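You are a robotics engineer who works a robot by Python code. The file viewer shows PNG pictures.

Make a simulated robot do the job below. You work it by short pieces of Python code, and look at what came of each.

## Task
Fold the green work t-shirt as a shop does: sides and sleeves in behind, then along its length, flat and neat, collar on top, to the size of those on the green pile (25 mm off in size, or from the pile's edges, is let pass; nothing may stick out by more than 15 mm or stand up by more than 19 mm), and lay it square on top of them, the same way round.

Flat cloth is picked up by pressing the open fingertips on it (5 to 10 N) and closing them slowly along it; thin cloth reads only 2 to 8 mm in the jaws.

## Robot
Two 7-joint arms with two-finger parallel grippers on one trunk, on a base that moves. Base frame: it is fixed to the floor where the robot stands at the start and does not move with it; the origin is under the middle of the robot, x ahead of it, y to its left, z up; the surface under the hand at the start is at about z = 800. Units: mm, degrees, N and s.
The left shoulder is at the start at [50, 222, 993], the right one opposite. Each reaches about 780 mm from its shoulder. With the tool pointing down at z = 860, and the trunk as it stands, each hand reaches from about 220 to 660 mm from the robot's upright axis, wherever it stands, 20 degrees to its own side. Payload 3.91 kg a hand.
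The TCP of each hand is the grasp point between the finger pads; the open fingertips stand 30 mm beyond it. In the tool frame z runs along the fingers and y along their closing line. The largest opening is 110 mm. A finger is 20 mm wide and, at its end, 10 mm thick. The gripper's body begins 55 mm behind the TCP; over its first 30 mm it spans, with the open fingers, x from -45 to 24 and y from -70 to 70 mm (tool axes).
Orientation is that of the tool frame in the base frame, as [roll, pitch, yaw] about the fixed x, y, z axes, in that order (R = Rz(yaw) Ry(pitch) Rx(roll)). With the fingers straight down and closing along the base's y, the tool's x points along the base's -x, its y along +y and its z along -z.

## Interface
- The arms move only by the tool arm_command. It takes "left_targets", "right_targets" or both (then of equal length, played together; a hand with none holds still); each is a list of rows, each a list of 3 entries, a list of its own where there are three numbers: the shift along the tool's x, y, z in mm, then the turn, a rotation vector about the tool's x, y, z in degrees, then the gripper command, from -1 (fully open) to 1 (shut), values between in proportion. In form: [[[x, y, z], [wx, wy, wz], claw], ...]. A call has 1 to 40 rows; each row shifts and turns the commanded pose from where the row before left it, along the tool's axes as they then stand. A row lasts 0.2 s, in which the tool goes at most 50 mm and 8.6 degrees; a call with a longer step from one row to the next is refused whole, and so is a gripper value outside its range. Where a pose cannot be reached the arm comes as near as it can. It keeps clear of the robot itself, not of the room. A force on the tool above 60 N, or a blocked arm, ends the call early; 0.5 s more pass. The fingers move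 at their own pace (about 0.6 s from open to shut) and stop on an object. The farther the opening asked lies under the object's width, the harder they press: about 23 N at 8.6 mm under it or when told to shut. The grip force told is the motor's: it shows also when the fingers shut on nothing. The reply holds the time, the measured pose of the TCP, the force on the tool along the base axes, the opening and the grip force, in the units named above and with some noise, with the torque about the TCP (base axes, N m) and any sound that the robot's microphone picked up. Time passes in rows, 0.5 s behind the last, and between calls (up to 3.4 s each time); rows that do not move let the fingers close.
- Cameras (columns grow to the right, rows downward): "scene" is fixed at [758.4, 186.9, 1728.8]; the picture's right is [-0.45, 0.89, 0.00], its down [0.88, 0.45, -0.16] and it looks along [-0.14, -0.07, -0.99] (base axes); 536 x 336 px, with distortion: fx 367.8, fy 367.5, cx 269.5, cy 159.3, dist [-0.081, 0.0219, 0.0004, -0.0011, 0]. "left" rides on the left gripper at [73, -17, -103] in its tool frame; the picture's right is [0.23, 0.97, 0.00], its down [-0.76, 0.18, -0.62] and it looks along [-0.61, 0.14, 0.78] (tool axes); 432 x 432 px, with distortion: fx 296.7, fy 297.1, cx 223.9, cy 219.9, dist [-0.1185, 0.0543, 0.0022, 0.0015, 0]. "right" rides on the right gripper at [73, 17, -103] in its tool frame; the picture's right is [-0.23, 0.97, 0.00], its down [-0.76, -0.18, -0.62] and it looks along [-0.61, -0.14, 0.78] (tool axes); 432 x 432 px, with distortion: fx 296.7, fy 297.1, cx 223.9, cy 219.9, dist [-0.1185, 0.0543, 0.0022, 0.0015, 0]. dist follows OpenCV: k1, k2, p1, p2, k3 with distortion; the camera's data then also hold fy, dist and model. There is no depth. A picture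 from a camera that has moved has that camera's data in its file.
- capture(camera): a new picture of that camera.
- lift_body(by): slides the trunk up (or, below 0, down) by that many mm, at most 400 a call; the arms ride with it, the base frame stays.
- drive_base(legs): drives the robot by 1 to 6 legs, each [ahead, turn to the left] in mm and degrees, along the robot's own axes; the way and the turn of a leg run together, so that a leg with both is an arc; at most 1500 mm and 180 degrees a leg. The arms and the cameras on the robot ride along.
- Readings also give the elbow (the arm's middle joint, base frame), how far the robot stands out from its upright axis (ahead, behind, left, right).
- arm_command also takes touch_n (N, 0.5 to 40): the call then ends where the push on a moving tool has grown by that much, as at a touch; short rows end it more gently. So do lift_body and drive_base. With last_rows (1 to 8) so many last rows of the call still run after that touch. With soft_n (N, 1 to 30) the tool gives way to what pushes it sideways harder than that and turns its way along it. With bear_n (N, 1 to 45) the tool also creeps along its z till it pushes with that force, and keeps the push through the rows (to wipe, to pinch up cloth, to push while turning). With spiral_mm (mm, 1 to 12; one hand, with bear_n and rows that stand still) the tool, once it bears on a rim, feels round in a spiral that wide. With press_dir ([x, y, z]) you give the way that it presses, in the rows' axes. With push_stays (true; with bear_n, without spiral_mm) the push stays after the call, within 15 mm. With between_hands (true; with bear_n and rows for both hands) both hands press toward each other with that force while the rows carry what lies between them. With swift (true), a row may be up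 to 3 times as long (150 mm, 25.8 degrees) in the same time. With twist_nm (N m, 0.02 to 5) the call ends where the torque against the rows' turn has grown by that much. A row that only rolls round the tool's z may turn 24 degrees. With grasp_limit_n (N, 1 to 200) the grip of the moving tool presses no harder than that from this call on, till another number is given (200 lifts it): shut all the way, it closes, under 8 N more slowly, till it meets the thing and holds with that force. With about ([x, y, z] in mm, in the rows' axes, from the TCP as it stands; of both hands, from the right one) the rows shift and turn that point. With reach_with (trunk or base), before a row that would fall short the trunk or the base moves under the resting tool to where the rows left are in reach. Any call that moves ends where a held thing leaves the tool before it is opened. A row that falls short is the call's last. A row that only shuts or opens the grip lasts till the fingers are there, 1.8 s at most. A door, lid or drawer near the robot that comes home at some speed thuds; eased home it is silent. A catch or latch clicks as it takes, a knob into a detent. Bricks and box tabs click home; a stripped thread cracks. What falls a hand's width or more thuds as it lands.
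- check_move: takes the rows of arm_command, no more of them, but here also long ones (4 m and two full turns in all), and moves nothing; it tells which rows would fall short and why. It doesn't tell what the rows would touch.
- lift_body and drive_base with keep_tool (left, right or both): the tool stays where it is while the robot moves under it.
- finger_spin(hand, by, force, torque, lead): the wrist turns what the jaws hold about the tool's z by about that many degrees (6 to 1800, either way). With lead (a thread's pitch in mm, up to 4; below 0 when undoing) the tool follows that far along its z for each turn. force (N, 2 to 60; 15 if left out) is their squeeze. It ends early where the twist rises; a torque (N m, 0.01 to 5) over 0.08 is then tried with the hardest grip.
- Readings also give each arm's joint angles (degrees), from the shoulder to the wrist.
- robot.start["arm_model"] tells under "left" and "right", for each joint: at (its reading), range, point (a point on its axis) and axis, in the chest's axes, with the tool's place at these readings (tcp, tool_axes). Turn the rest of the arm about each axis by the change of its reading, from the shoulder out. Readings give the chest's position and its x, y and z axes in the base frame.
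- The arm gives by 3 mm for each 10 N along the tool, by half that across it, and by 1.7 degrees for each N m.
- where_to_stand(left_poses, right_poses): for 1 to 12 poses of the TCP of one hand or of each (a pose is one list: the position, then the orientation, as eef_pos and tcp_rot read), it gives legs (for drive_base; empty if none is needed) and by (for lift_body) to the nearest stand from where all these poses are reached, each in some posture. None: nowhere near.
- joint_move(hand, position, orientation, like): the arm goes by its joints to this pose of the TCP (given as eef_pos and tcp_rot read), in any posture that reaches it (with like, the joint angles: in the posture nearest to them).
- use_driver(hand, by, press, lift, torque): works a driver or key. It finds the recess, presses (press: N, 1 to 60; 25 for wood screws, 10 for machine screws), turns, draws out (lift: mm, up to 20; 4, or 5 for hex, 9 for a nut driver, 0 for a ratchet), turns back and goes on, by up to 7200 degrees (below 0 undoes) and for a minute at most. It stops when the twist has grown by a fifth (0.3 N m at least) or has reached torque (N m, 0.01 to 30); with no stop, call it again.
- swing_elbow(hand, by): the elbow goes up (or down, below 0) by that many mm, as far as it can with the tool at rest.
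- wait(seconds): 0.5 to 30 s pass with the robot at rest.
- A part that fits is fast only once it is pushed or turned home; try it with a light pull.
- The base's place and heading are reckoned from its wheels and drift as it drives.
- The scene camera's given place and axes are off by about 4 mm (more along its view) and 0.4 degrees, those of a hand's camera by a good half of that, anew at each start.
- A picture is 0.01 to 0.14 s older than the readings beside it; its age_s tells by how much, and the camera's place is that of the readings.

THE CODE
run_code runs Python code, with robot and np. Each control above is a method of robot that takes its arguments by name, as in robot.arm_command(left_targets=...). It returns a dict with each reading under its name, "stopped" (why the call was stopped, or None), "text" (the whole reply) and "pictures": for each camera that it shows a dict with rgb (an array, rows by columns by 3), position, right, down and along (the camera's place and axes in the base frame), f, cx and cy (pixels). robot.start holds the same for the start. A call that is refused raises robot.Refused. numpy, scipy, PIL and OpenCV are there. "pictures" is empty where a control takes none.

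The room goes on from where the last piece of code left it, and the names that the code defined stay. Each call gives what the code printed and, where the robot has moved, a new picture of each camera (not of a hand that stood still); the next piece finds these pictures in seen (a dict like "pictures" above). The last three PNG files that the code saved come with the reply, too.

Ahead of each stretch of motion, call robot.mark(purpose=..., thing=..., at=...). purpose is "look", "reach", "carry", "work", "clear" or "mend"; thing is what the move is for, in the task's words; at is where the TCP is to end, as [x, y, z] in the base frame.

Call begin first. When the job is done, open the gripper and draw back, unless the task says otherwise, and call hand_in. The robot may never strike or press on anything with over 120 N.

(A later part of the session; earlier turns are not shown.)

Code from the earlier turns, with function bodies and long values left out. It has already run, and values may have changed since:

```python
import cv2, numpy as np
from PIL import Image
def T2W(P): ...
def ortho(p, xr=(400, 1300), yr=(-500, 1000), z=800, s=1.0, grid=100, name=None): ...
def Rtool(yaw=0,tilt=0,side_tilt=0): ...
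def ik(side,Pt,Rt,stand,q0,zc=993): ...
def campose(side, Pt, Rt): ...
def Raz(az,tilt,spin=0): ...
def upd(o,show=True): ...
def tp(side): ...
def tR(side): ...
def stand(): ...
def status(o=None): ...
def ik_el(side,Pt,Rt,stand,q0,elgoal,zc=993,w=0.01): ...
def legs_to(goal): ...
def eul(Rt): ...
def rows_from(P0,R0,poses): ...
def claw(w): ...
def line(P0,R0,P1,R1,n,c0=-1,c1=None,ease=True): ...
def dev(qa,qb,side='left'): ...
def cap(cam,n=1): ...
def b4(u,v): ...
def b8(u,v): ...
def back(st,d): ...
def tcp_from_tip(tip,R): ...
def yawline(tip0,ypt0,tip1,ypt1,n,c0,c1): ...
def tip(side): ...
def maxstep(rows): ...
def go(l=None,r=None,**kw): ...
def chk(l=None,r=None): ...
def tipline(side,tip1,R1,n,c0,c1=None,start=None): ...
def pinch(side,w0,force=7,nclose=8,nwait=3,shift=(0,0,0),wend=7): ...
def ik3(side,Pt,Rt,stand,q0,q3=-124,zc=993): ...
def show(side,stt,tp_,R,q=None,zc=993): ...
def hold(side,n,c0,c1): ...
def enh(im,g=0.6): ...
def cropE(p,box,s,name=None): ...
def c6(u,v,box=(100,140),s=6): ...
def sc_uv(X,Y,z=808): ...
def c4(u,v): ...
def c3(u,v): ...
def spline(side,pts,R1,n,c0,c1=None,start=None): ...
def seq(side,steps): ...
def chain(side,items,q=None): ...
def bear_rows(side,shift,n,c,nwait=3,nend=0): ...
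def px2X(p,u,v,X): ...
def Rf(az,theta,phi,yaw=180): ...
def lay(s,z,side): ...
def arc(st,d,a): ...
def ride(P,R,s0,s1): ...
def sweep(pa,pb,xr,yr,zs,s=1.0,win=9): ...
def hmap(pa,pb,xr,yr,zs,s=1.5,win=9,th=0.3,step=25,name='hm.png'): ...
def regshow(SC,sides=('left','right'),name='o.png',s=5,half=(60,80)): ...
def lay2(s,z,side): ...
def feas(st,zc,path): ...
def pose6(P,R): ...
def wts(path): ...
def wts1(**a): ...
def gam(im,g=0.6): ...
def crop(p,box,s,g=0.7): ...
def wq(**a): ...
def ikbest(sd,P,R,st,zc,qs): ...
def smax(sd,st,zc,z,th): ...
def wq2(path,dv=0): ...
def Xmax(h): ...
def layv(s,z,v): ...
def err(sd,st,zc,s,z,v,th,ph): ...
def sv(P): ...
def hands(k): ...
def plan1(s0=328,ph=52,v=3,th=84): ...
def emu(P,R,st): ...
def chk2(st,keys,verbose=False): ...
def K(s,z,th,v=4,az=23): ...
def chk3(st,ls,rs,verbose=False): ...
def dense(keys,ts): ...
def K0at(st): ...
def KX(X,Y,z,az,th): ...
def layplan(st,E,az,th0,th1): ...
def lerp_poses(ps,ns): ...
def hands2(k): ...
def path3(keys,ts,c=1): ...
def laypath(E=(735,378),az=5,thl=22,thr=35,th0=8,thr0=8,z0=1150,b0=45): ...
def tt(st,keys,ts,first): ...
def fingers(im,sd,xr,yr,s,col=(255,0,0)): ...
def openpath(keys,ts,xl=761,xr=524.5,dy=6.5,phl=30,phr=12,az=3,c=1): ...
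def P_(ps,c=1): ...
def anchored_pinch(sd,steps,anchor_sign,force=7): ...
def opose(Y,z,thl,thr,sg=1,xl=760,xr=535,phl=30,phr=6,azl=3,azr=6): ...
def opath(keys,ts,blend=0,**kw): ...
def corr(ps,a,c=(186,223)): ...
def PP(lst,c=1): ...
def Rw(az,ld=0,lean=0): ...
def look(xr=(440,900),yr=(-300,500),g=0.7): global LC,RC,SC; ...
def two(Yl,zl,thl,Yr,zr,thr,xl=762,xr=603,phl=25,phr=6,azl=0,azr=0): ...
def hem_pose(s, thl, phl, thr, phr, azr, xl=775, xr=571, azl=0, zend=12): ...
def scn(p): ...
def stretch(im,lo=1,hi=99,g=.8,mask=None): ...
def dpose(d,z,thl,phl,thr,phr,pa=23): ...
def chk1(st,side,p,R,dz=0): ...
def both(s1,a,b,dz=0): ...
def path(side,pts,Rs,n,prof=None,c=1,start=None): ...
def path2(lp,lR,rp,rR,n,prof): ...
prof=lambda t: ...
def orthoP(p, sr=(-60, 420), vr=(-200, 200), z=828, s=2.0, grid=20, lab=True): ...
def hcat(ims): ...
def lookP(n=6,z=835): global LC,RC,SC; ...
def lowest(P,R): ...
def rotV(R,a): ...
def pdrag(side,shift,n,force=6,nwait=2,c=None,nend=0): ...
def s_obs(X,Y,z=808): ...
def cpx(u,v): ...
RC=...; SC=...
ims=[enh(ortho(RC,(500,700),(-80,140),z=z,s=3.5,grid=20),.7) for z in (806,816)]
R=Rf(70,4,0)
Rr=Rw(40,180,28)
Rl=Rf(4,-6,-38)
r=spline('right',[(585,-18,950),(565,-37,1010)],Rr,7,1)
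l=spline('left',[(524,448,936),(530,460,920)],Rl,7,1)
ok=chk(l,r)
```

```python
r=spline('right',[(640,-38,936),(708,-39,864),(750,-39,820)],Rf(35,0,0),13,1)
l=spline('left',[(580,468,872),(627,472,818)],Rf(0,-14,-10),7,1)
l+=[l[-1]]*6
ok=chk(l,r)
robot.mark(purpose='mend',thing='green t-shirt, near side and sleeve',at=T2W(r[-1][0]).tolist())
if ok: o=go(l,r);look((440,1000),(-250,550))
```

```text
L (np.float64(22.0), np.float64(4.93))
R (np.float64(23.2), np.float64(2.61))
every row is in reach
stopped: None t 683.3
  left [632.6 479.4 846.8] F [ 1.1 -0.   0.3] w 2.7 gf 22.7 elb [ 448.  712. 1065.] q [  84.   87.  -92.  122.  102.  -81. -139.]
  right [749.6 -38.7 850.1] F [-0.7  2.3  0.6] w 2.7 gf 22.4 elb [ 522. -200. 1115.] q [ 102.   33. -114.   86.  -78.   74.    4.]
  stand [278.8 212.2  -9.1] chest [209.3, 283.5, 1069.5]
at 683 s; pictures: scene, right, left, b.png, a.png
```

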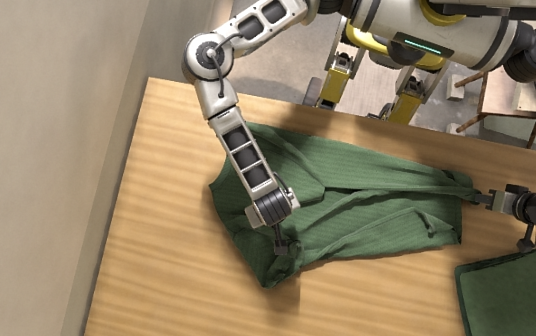

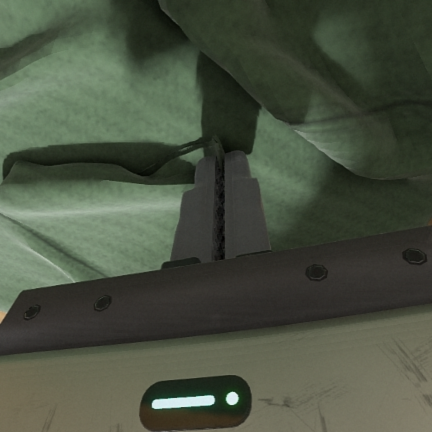

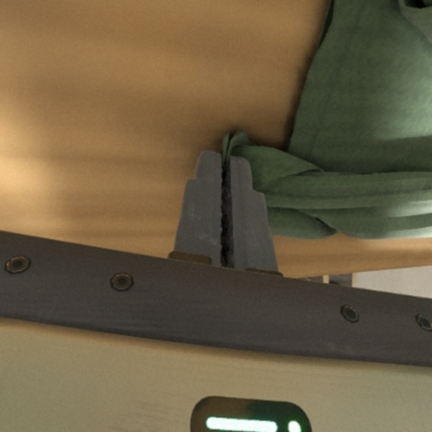

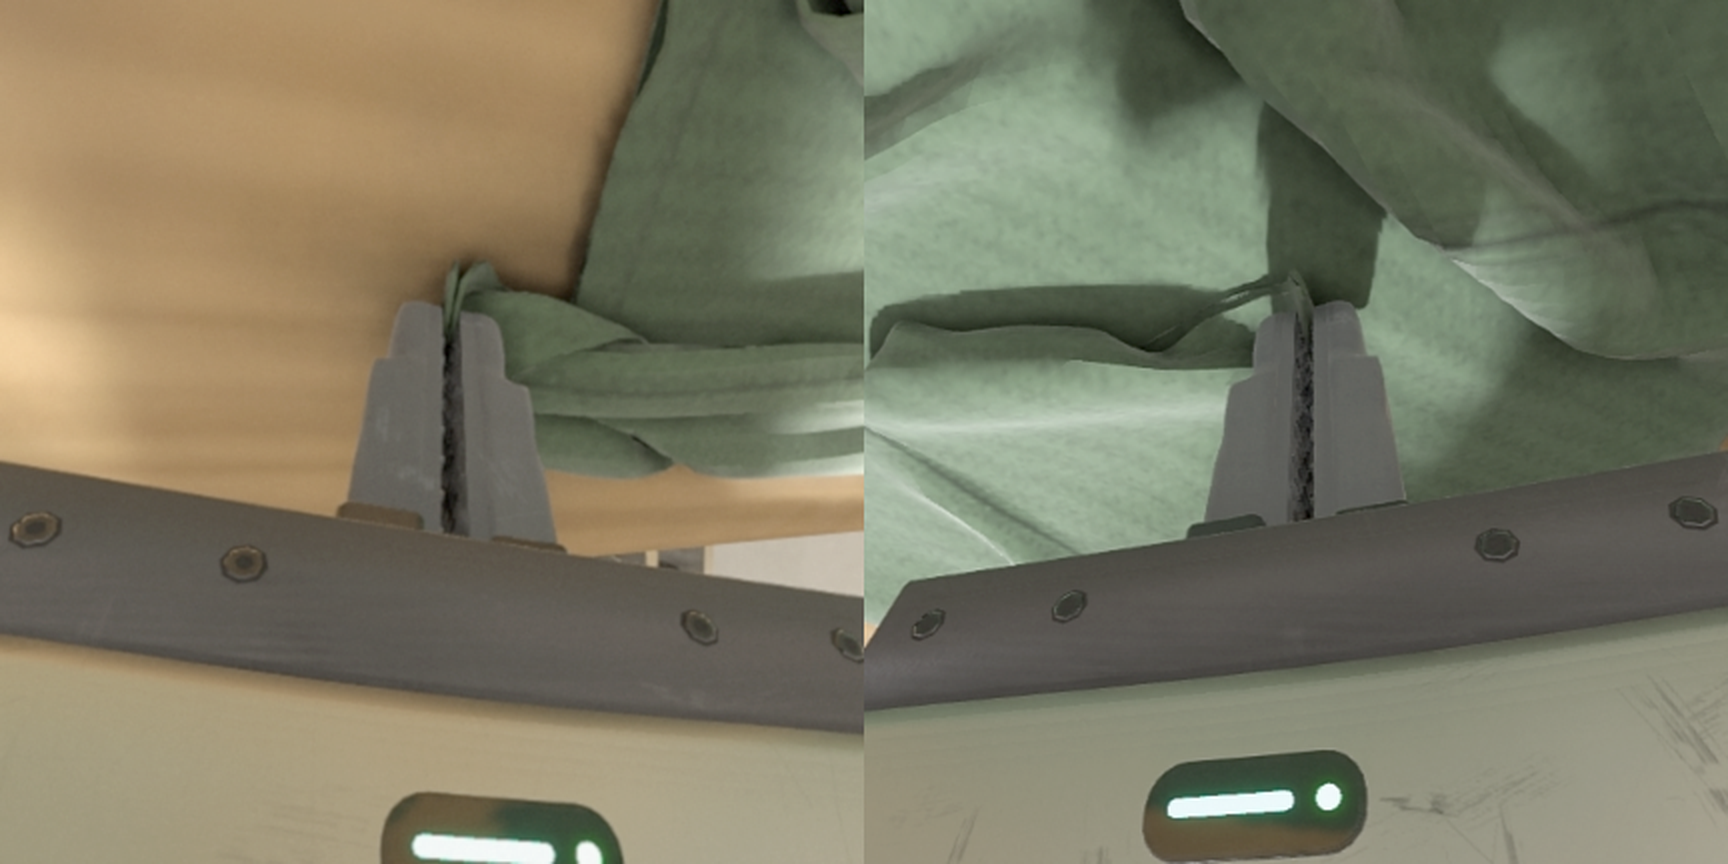

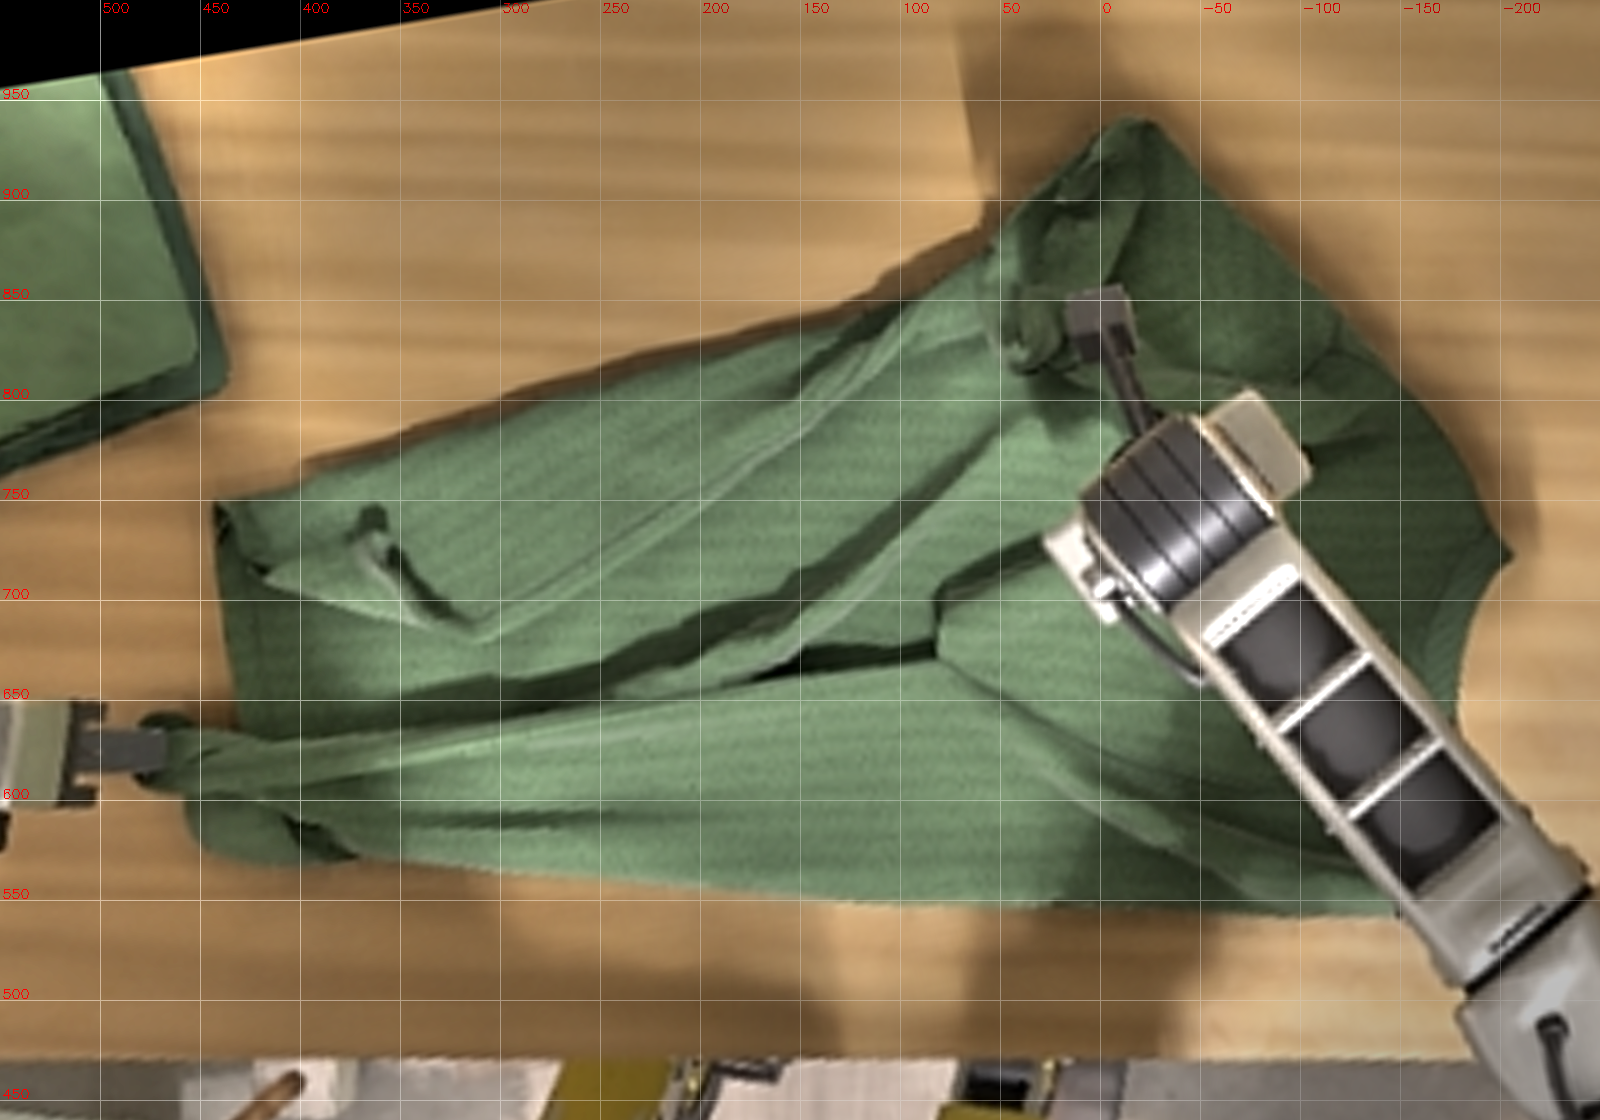

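```python
st=stand()
for p in [(470,445,850),(455,445,860),(485,445,850)]:
    for az,th,ph in [(0,-10,-35),(0,-10,-45),(0,-10,-55),(0,20,-35),(0,30,-30),(0,-35,-30)]:
        R=Rf(az,th,ph);P=tcp_from_tip(p,R);cam=P+R@np.array([73,-17,-103])
        print(p,(az,th,ph),chk1(st,'left',np.array(p,float),R),'cam z',cam[2].round())
```

```text
(470, 445, 850) (0, -10, -35) (0, '') cam z 913.0
(470, 445, 850) (0, -10, -45) (0, '') cam z 889.0
(470, 445, 850) (0, -10, -55) (0, '') cam z 863.0
(470, 445, 850) (0, 20, -35) (0, '') cam z 919.0
(470, 445, 850) (0, 30, -30) (0, '') cam z 927.0
(470, 445, 850) (0, -35, -30) (0, '') cam z 905.0
(455, 445, 860) (0, -10, -35) (0, '') cam z 923.0
(455, 445, 860) (0, -10, -45) (0, '') cam z 899.0
(455, 445, 860) (0, -10, -55) (0, '') cam z 873.0
(455, 445, 860) (0, 20, -35) (0, '') cam z 929.0
(455, 445, 860) (0, 30, -30) (0, '') cam z 937.0
(455, 445, 860) (0, -35, -30) (0, '') cam z 915.0
(485, 445, 850) (0, -10, -35) (0, '') cam z 913.0
(485, 445, 850) (0, -10, -45) (0, '') cam z 889.0
(485, 445, 850) (0, -10, -55) (0, '') cam z 863.0
(485, 445, 850) (0, 20, -35) (0, '') cam z 919.0
(485, 445, 850) (0, 30, -30) (0, '') cam z 927.0
(485, 445, 850) (0, -35, -30) (0, '') cam z 905.0
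at 683 s; pictures: scene
```

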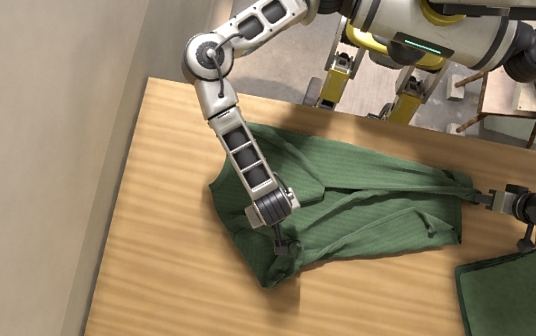

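```python
r=spline('right',[(690,-38,880),(620,-37,950),(555,-35,1005)],Rw(40,180,26),12,1)
l=spline('left',[(575,462,860),(510,456,868),(455,450,842)],Rf(0,-8,-38),9,1)
l=[(tp('left'),tR('left'),1)]*3+l
ok=chk(l,r)
robot.mark(purpose='mend',thing='green t-shirt, near hem corner',at=T2W(l[-1][0]).tolist())
if ok: o=go(l,r);look((420,980),(-250,550))
```

```text
L (np.float64(24.7), np.float64(3.84))
R (np.float64(25.6), np.float64(2.64))
every row is in reach
stopped: None t 686.1
  left [472.9 453.5 865.9] F [ 1.9 -1.4 -0.8] w 2.7 gf 23.2 elb [ 438.  714. 1063.] q [  78.   88.  -93.  140.  115.  -94. -123.]
  right [ 567.7  -34.1 1032.7] F [ 0.  -0.3  0.3] w 2.7 gf 23.4 elb [ 449. -240. 1188.] q [ 124.   46. -106.  107.  -45.  108.   13.]
  stand [278.8 212.2  -9.1] chest [209.1, 283.7, 1069.5]
at 687 s; pictures: scene, right, left, b.png, a.png
```

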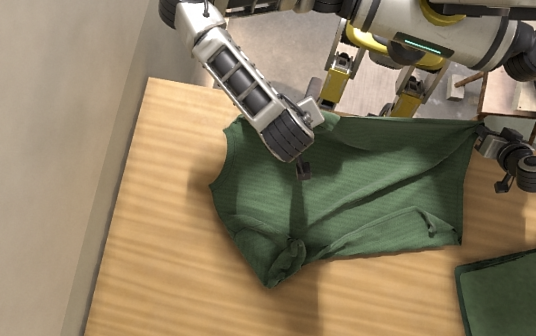

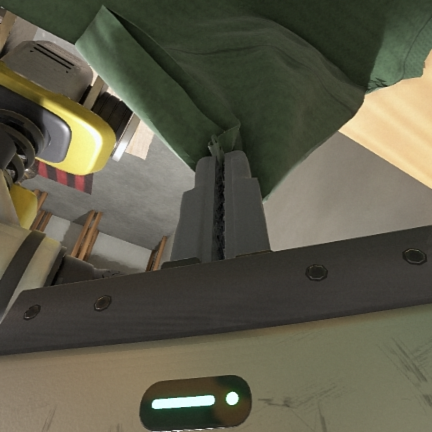

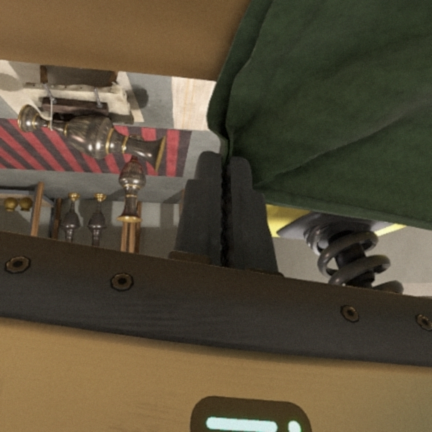

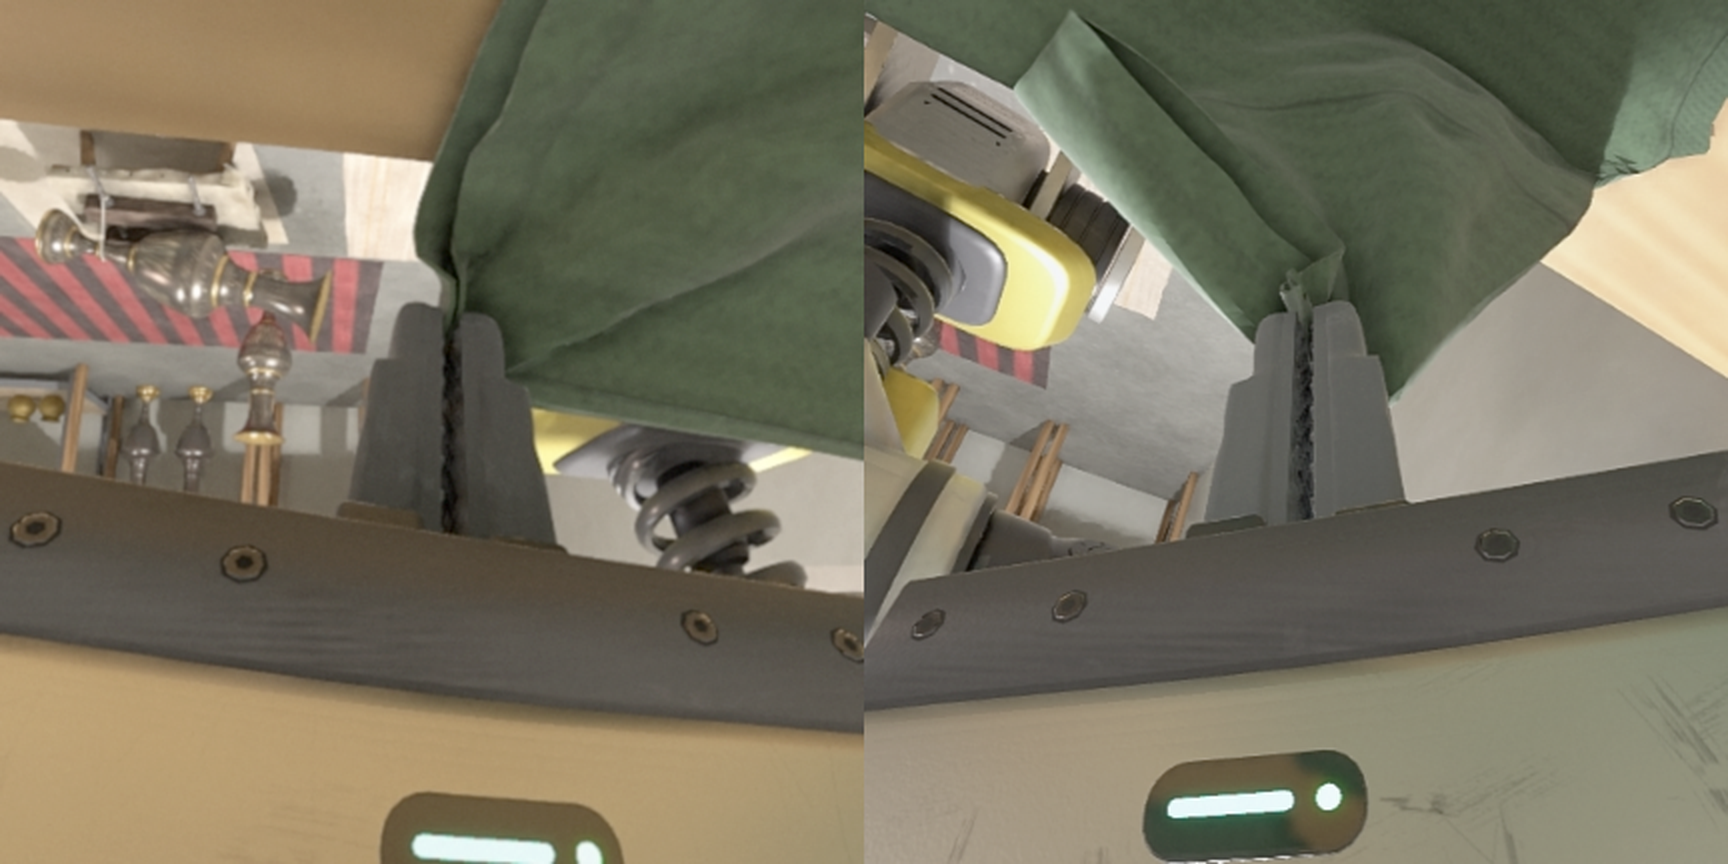

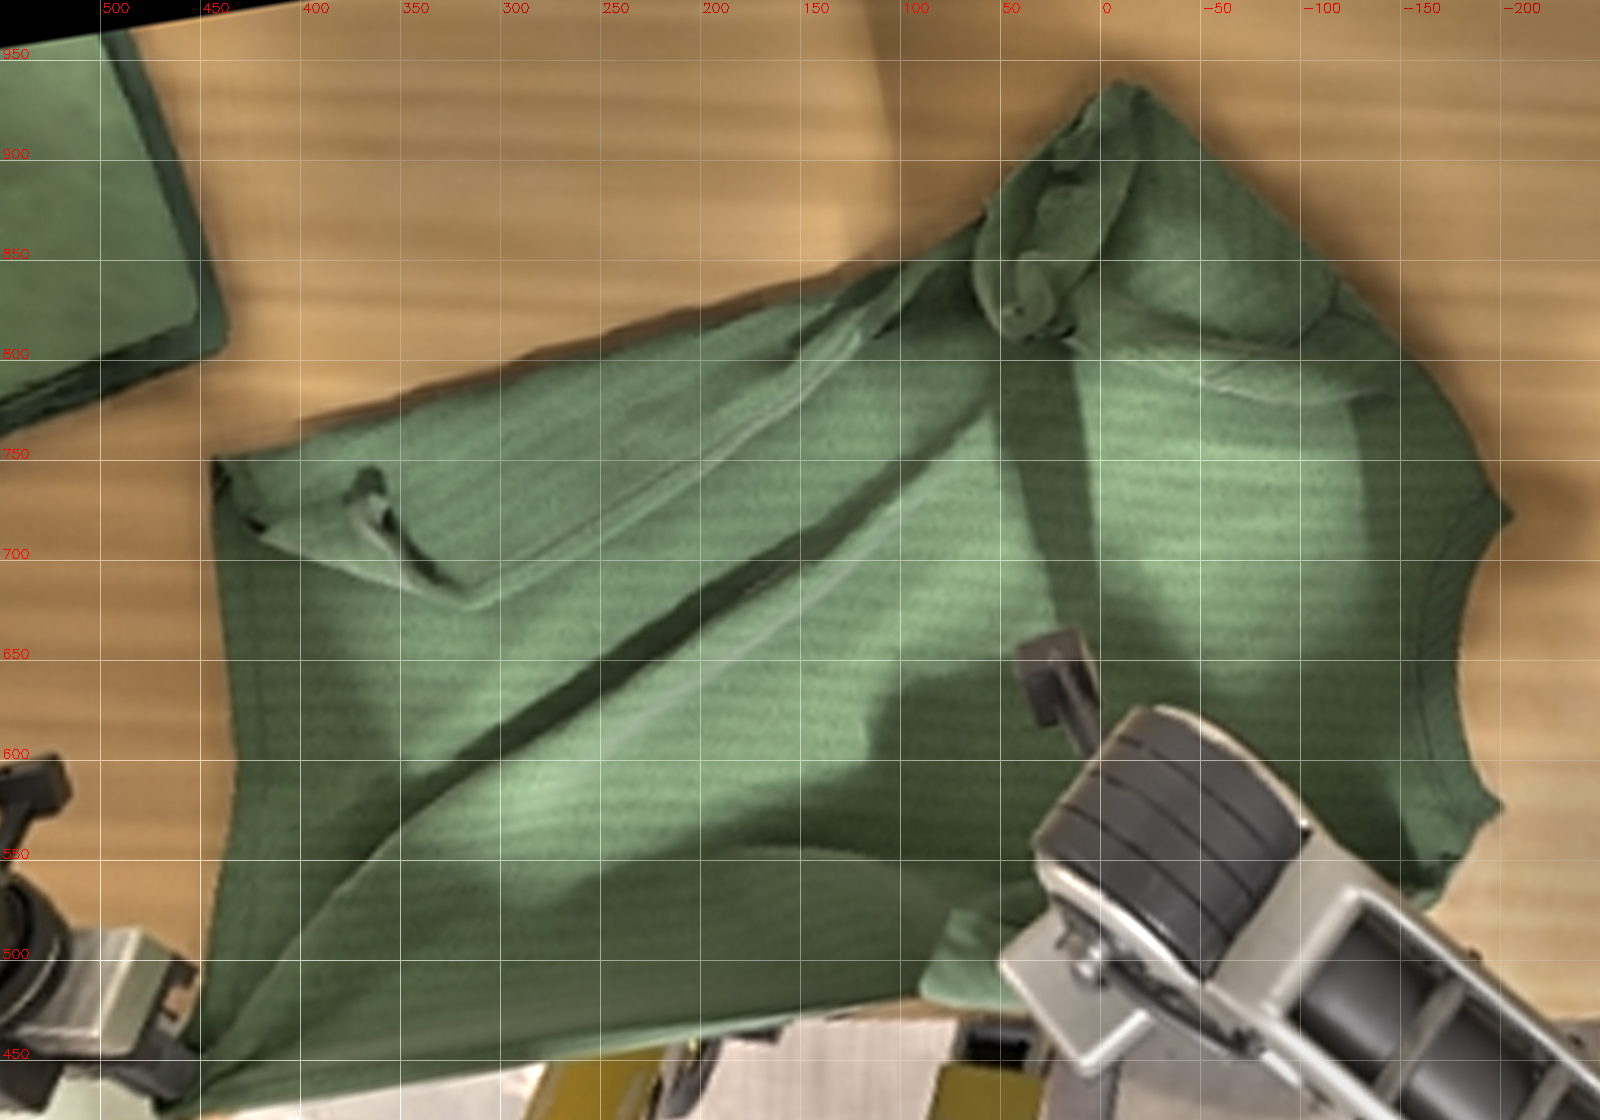

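```python
l=seq('left',[((432,455,834),Rf(0,-8,-44),3,0)])
r=seq('right',[((545,-33,1003),Rw(40,180,28),3,0)])
ok=chk(l,r)
robot.mark(purpose='mend',thing='green t-shirt, near hem corner',at=T2W(l[-1][0]).tolist())
if ok: o=go(l,r);look((420,980),(-250,550))
```

```text
L (np.float64(7.7), np.float64(1.95))
R (np.float64(3.1), np.float64(0.7))
every row is in reach
stopped: None t 688.1
  left [453.9 457.9 855.8] F [ 1.4 -0.1 -0.9] w 2.7 gf 22.8 elb [ 438.  714. 1061.] q [  75.   88.  -95.  140.  115.  -94. -124.]
  right [ 559.8  -33.2 1029.3] F [-0.8  0.4 -1.2] w 2.7 gf 23.4 elb [ 449. -241. 1185.] q [ 123.   46. -107.  108.  -44.  108.   14.]
  stand [278.8 212.2  -9.1] chest [209.4, 283.6, 1069.5]
at 688 s; pictures: scene, right, left, b.png, a.png
```

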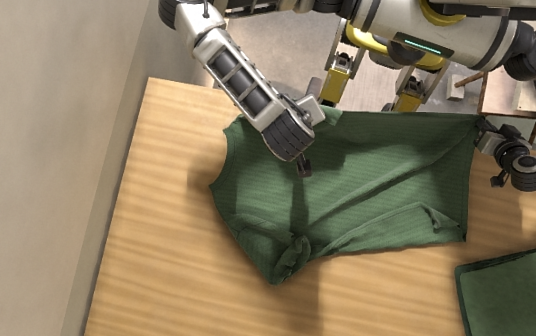

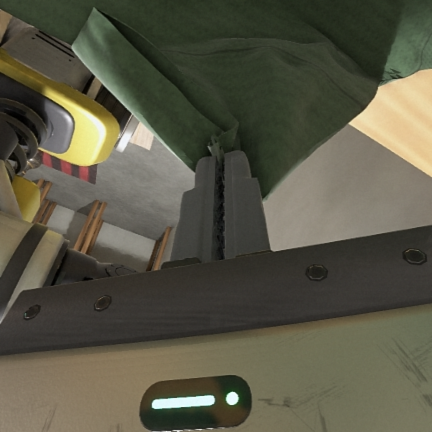

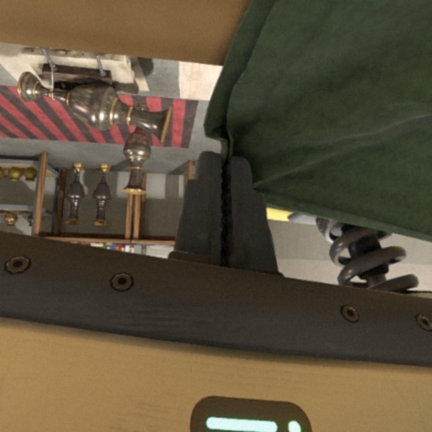

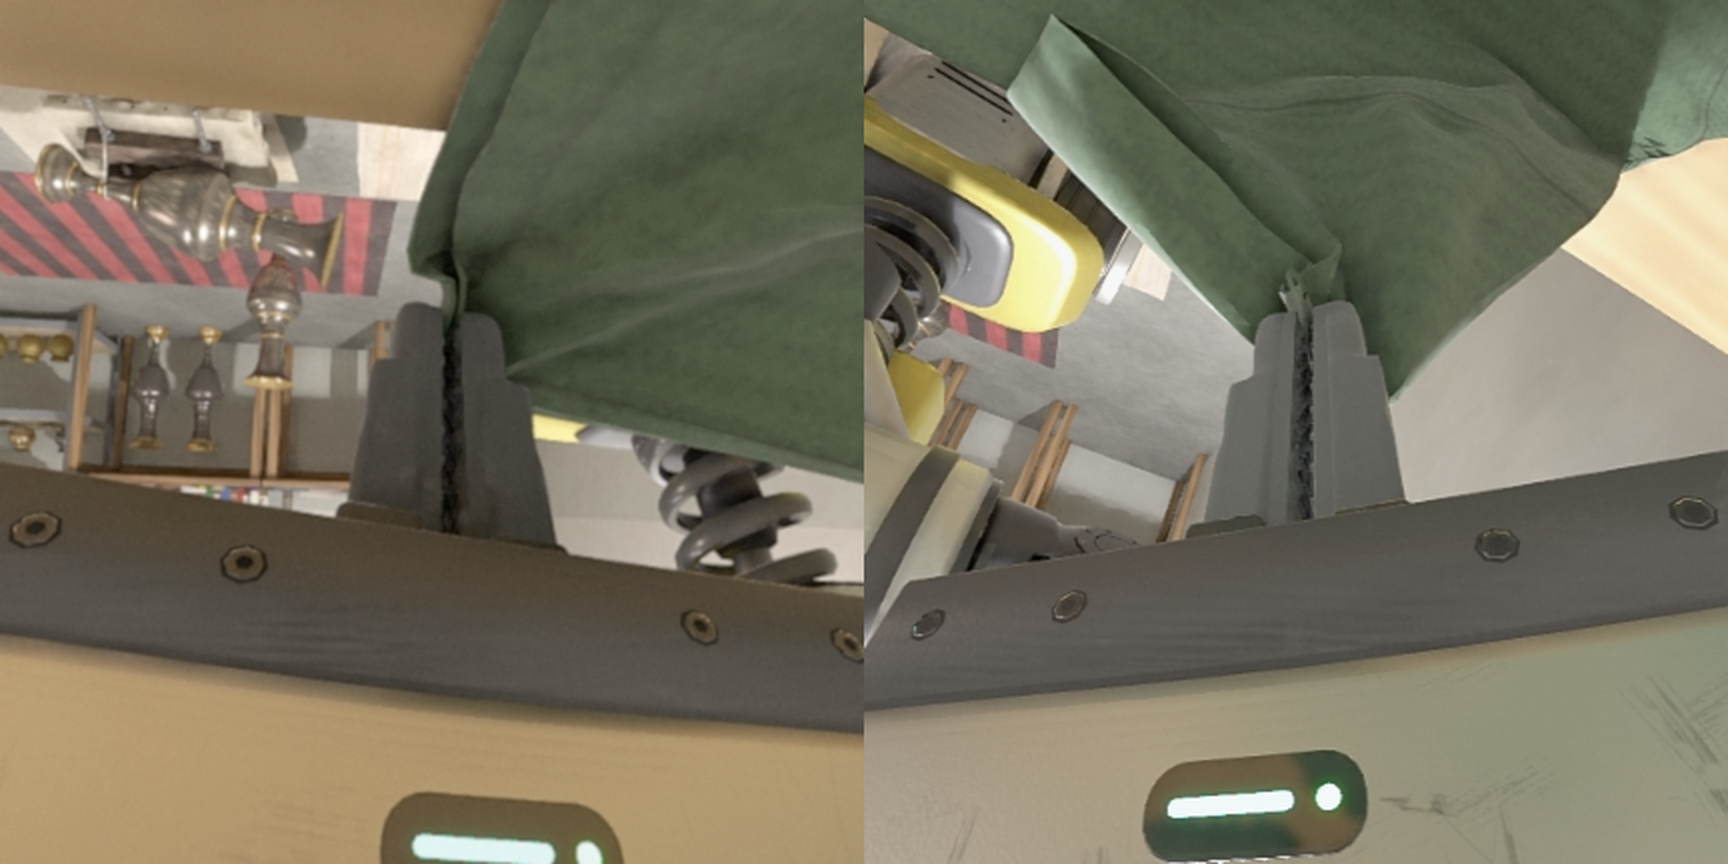

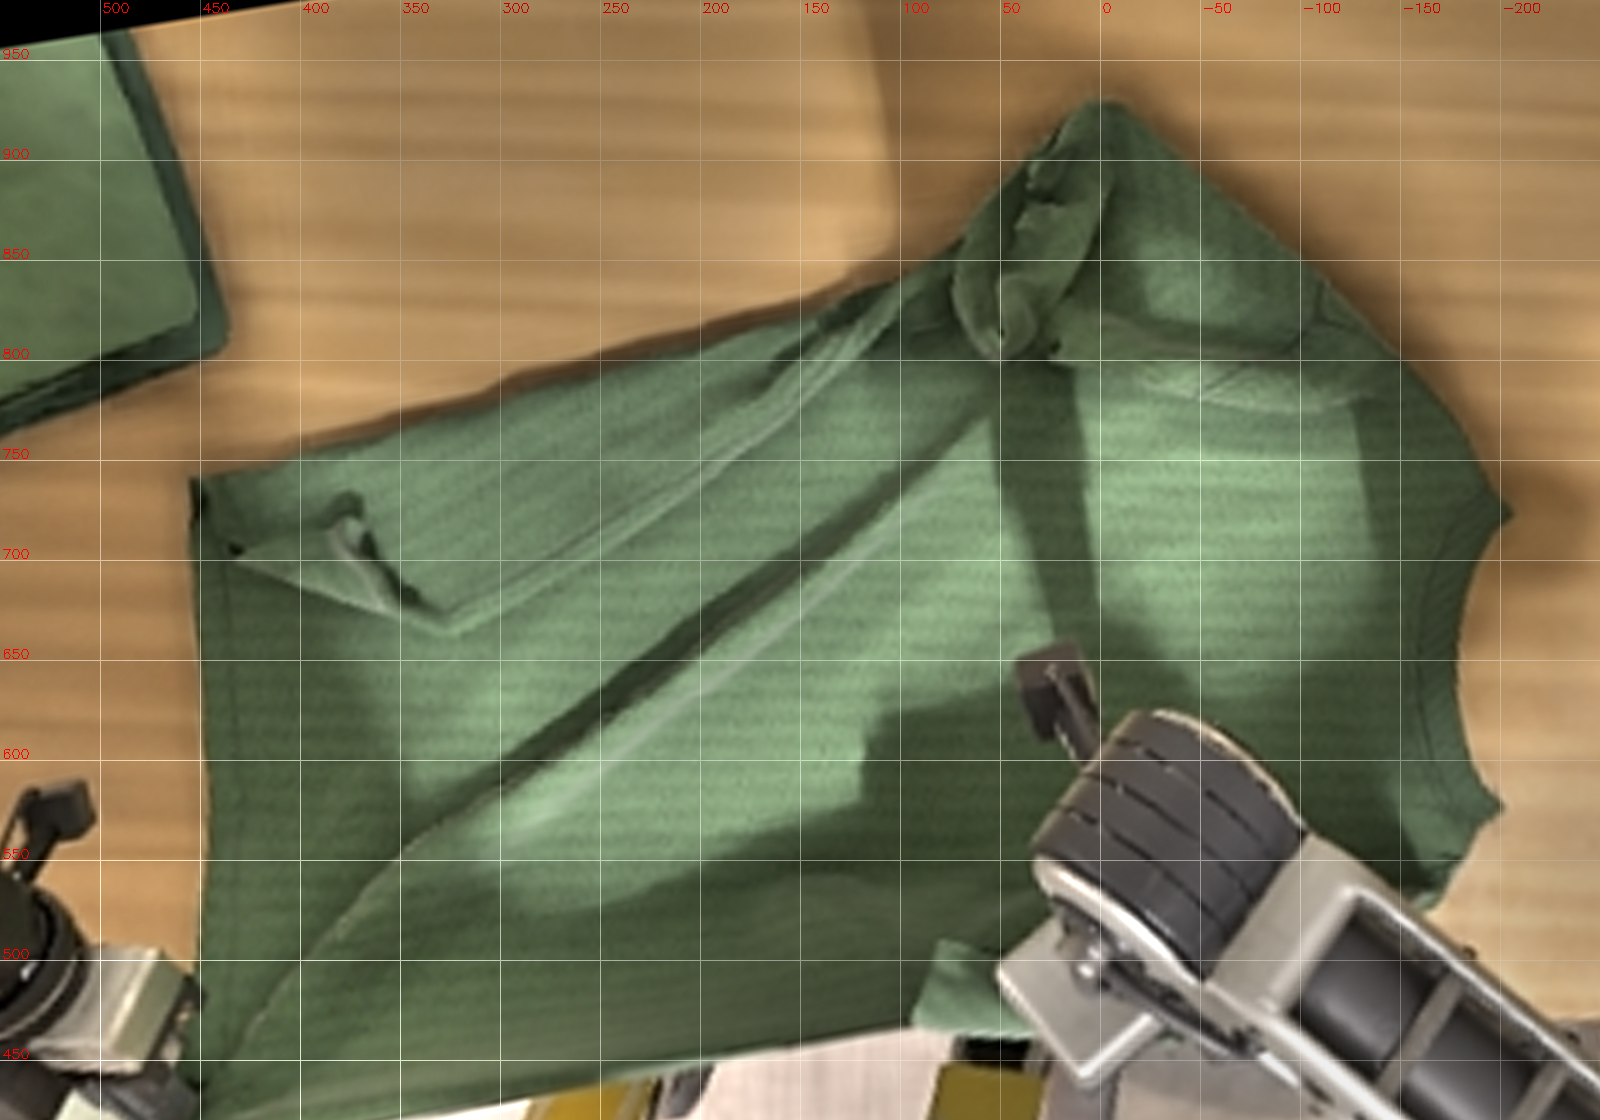

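```python
l=spline('left',[(480,455,868),(535,457,890),(588,459,862),(622,461,820)],Rf(0,-14,-12),12,1)
l+=[l[-1]]*3
r=spline('right',[(560,-34,1000),(625,-37,938),(692,-38,868),(732,-38,820)],Rf(35,0,0),12,1)
r=[(tp('right'),tR('right'),1)]*3+r
ok=chk(l,r)
robot.mark(purpose='mend',thing='green t-shirt, near side and sleeve',at=T2W(r[-1][0]).tolist())
if ok: o=go(l,r);look((420,980),(-250,550))
```

```text
L (np.float64(22.4), np.float64(3.24))
R (np.float64(25.8), np.float64(2.83))
every row is in reach
stopped: None t 691.9
  left [627.8 467.7 848.4] F [1.2 0.3 0.2] w 2.7 gf 22.9 elb [ 459.  708. 1064.] q [  77.   84.  -86.  122.  103.  -82. -137.]
  right [732.4 -38.4 849.2] F [-2.4 -0.1  0.9] w 2.7 gf 22.5 elb [ 514. -211. 1116.] q [ 102.   36. -113.   90.  -80.   74.    7.]
  stand [278.8 212.2  -9.1] chest [209.3, 283.6, 1073.5]
at 692 s; pictures: scene, right, left, b.png, a.png
```

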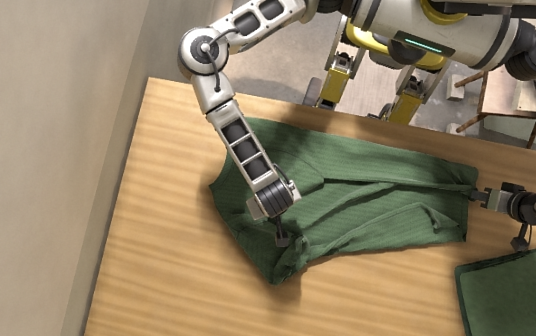

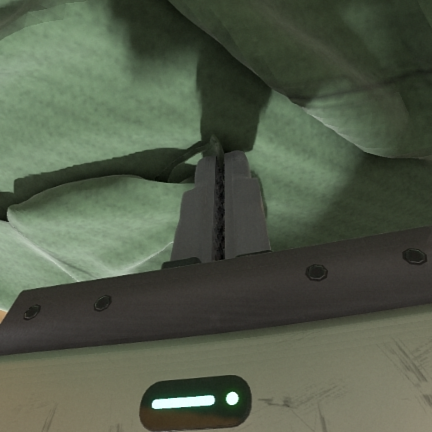

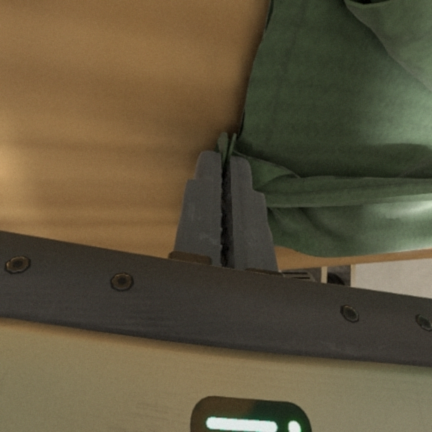

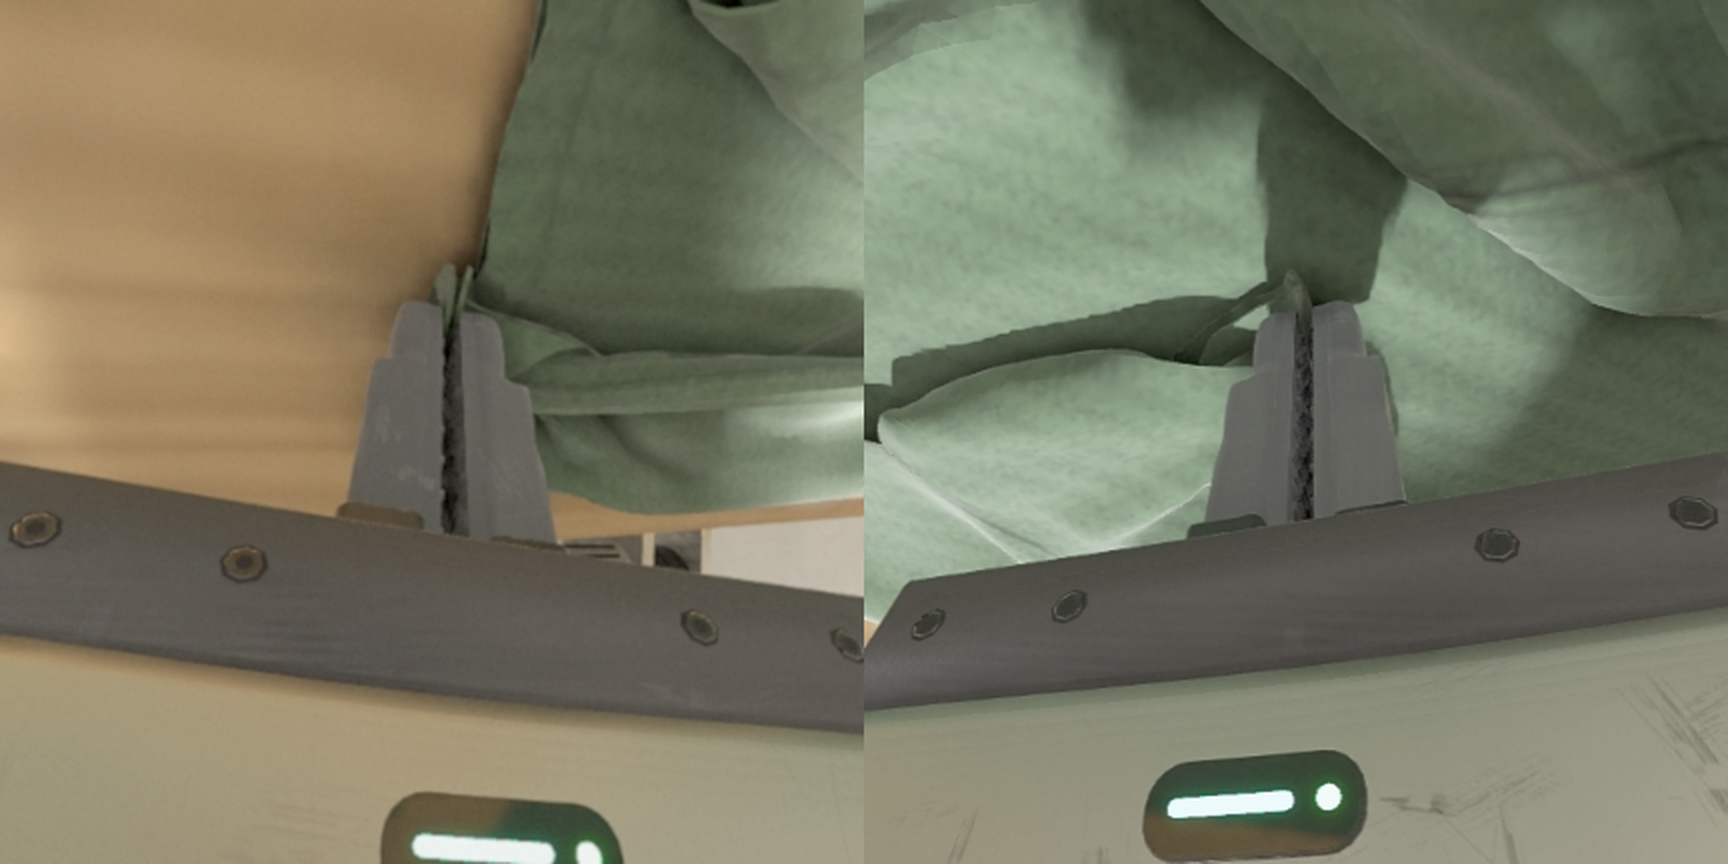

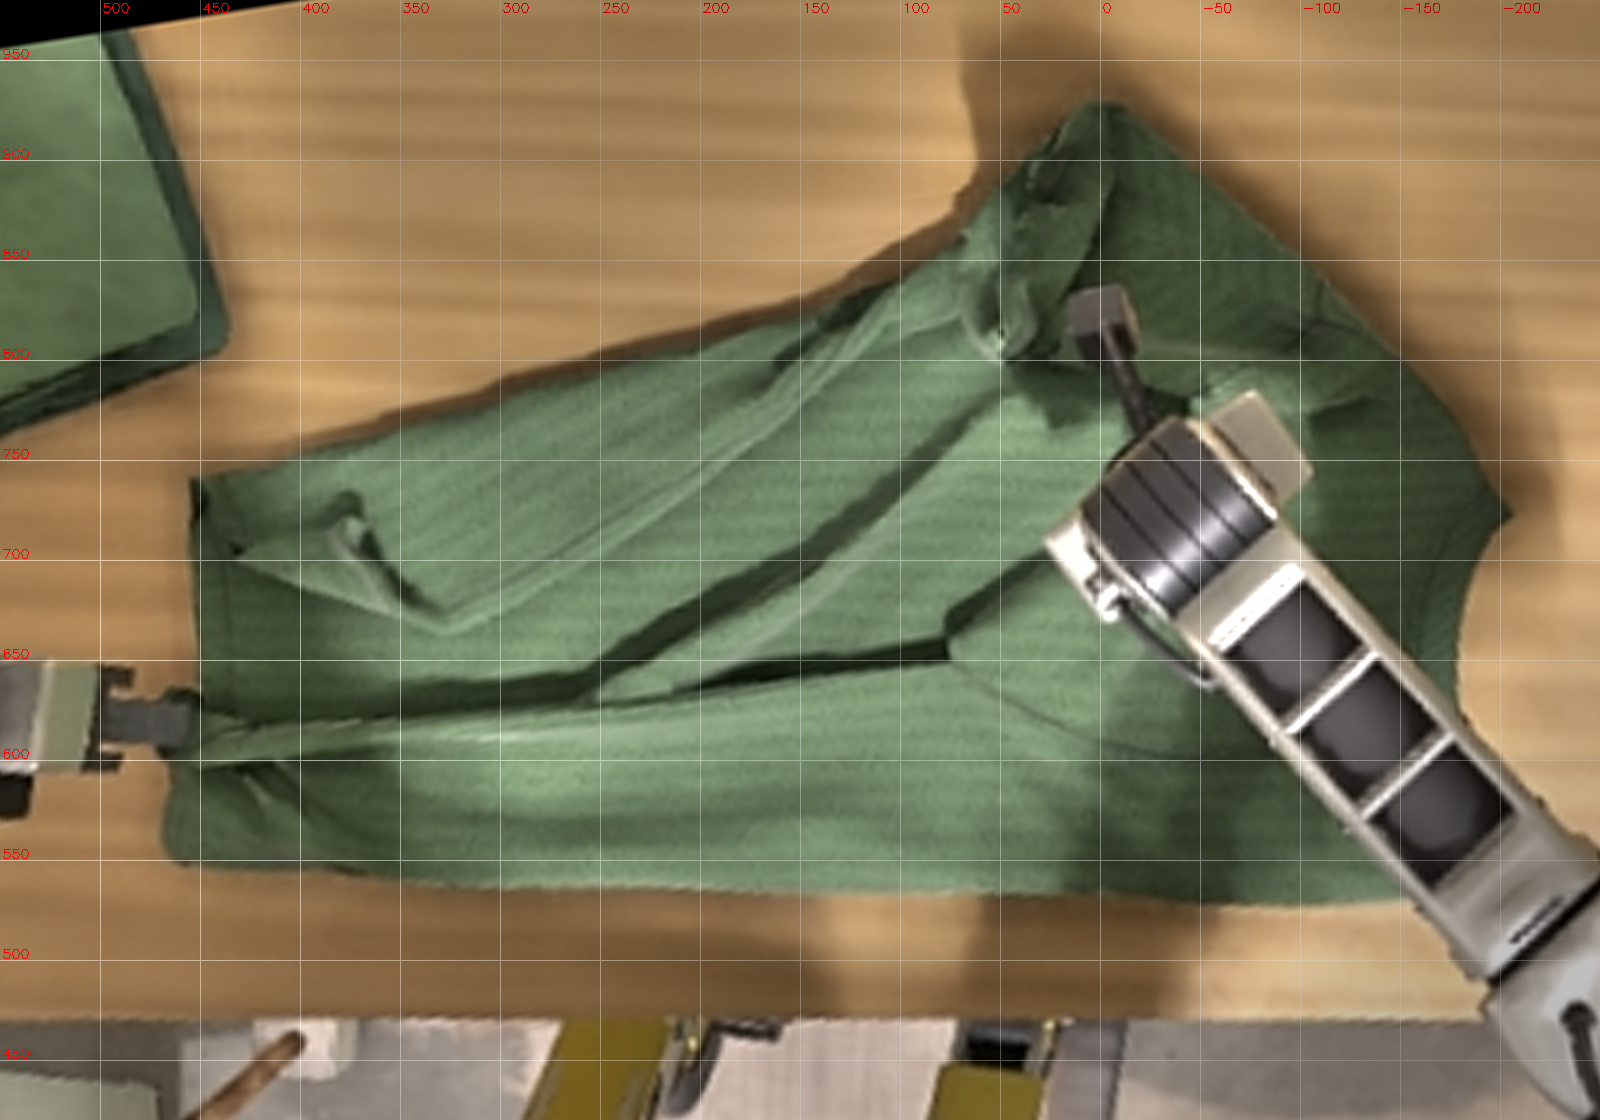

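```python
Rl=Rf(0,-14,-8);Rr=Rf(35,0,0)
l=seq('left',[((640,464,812),Rl,2,0),((640,464,812),Rl,2,22),((642,474,856),Rf(0,-12,-4),2,30),((712,395,880),Rf(-5,0,6),5,38),((712,395,880),Rf(-5,0,6),2,38)])
r=seq('right',[((742,-40,812),Rr,2,0),((742,-40,812),Rr,2,22),((752,-38,858),Rf(33,0,2),2,30),((860,5,900),Rf(10,6,14),7,40)])
ok=chk(l,r)
robot.mark(purpose='mend',thing='green t-shirt, far side and sleeve',at=T2W(r[-1][0]).tolist())
SC0=SC
if ok: o=go(l,r);look((420,980),(-250,550))
```

```text
L (np.float64(22.7), np.float64(3.21))
R (np.float64(23.5), np.float64(3.87))
every row is in reach
stopped: None t 695.6
  left [708.5 395.2 910.4] F [ 0.9 -0.4 -0.4] w 36.7 gf 0.0 elb [ 558.  652. 1069.] q [  88.   62.  -82.  120.   87.  -93. -118.]
  right [852.3   1.7 928.9] F [-0.8  0.  -0.6] w 38.6 gf 0.0 elb [ 552. -154. 1126.] q [ 102.   23. -105.   64.  -75.   71.   21.]
  stand [278.8 212.2  -9.1] chest [209.3, 283.6, 1072.0]
at 696 s; pictures: scene, right, left, b.png, a.png
```

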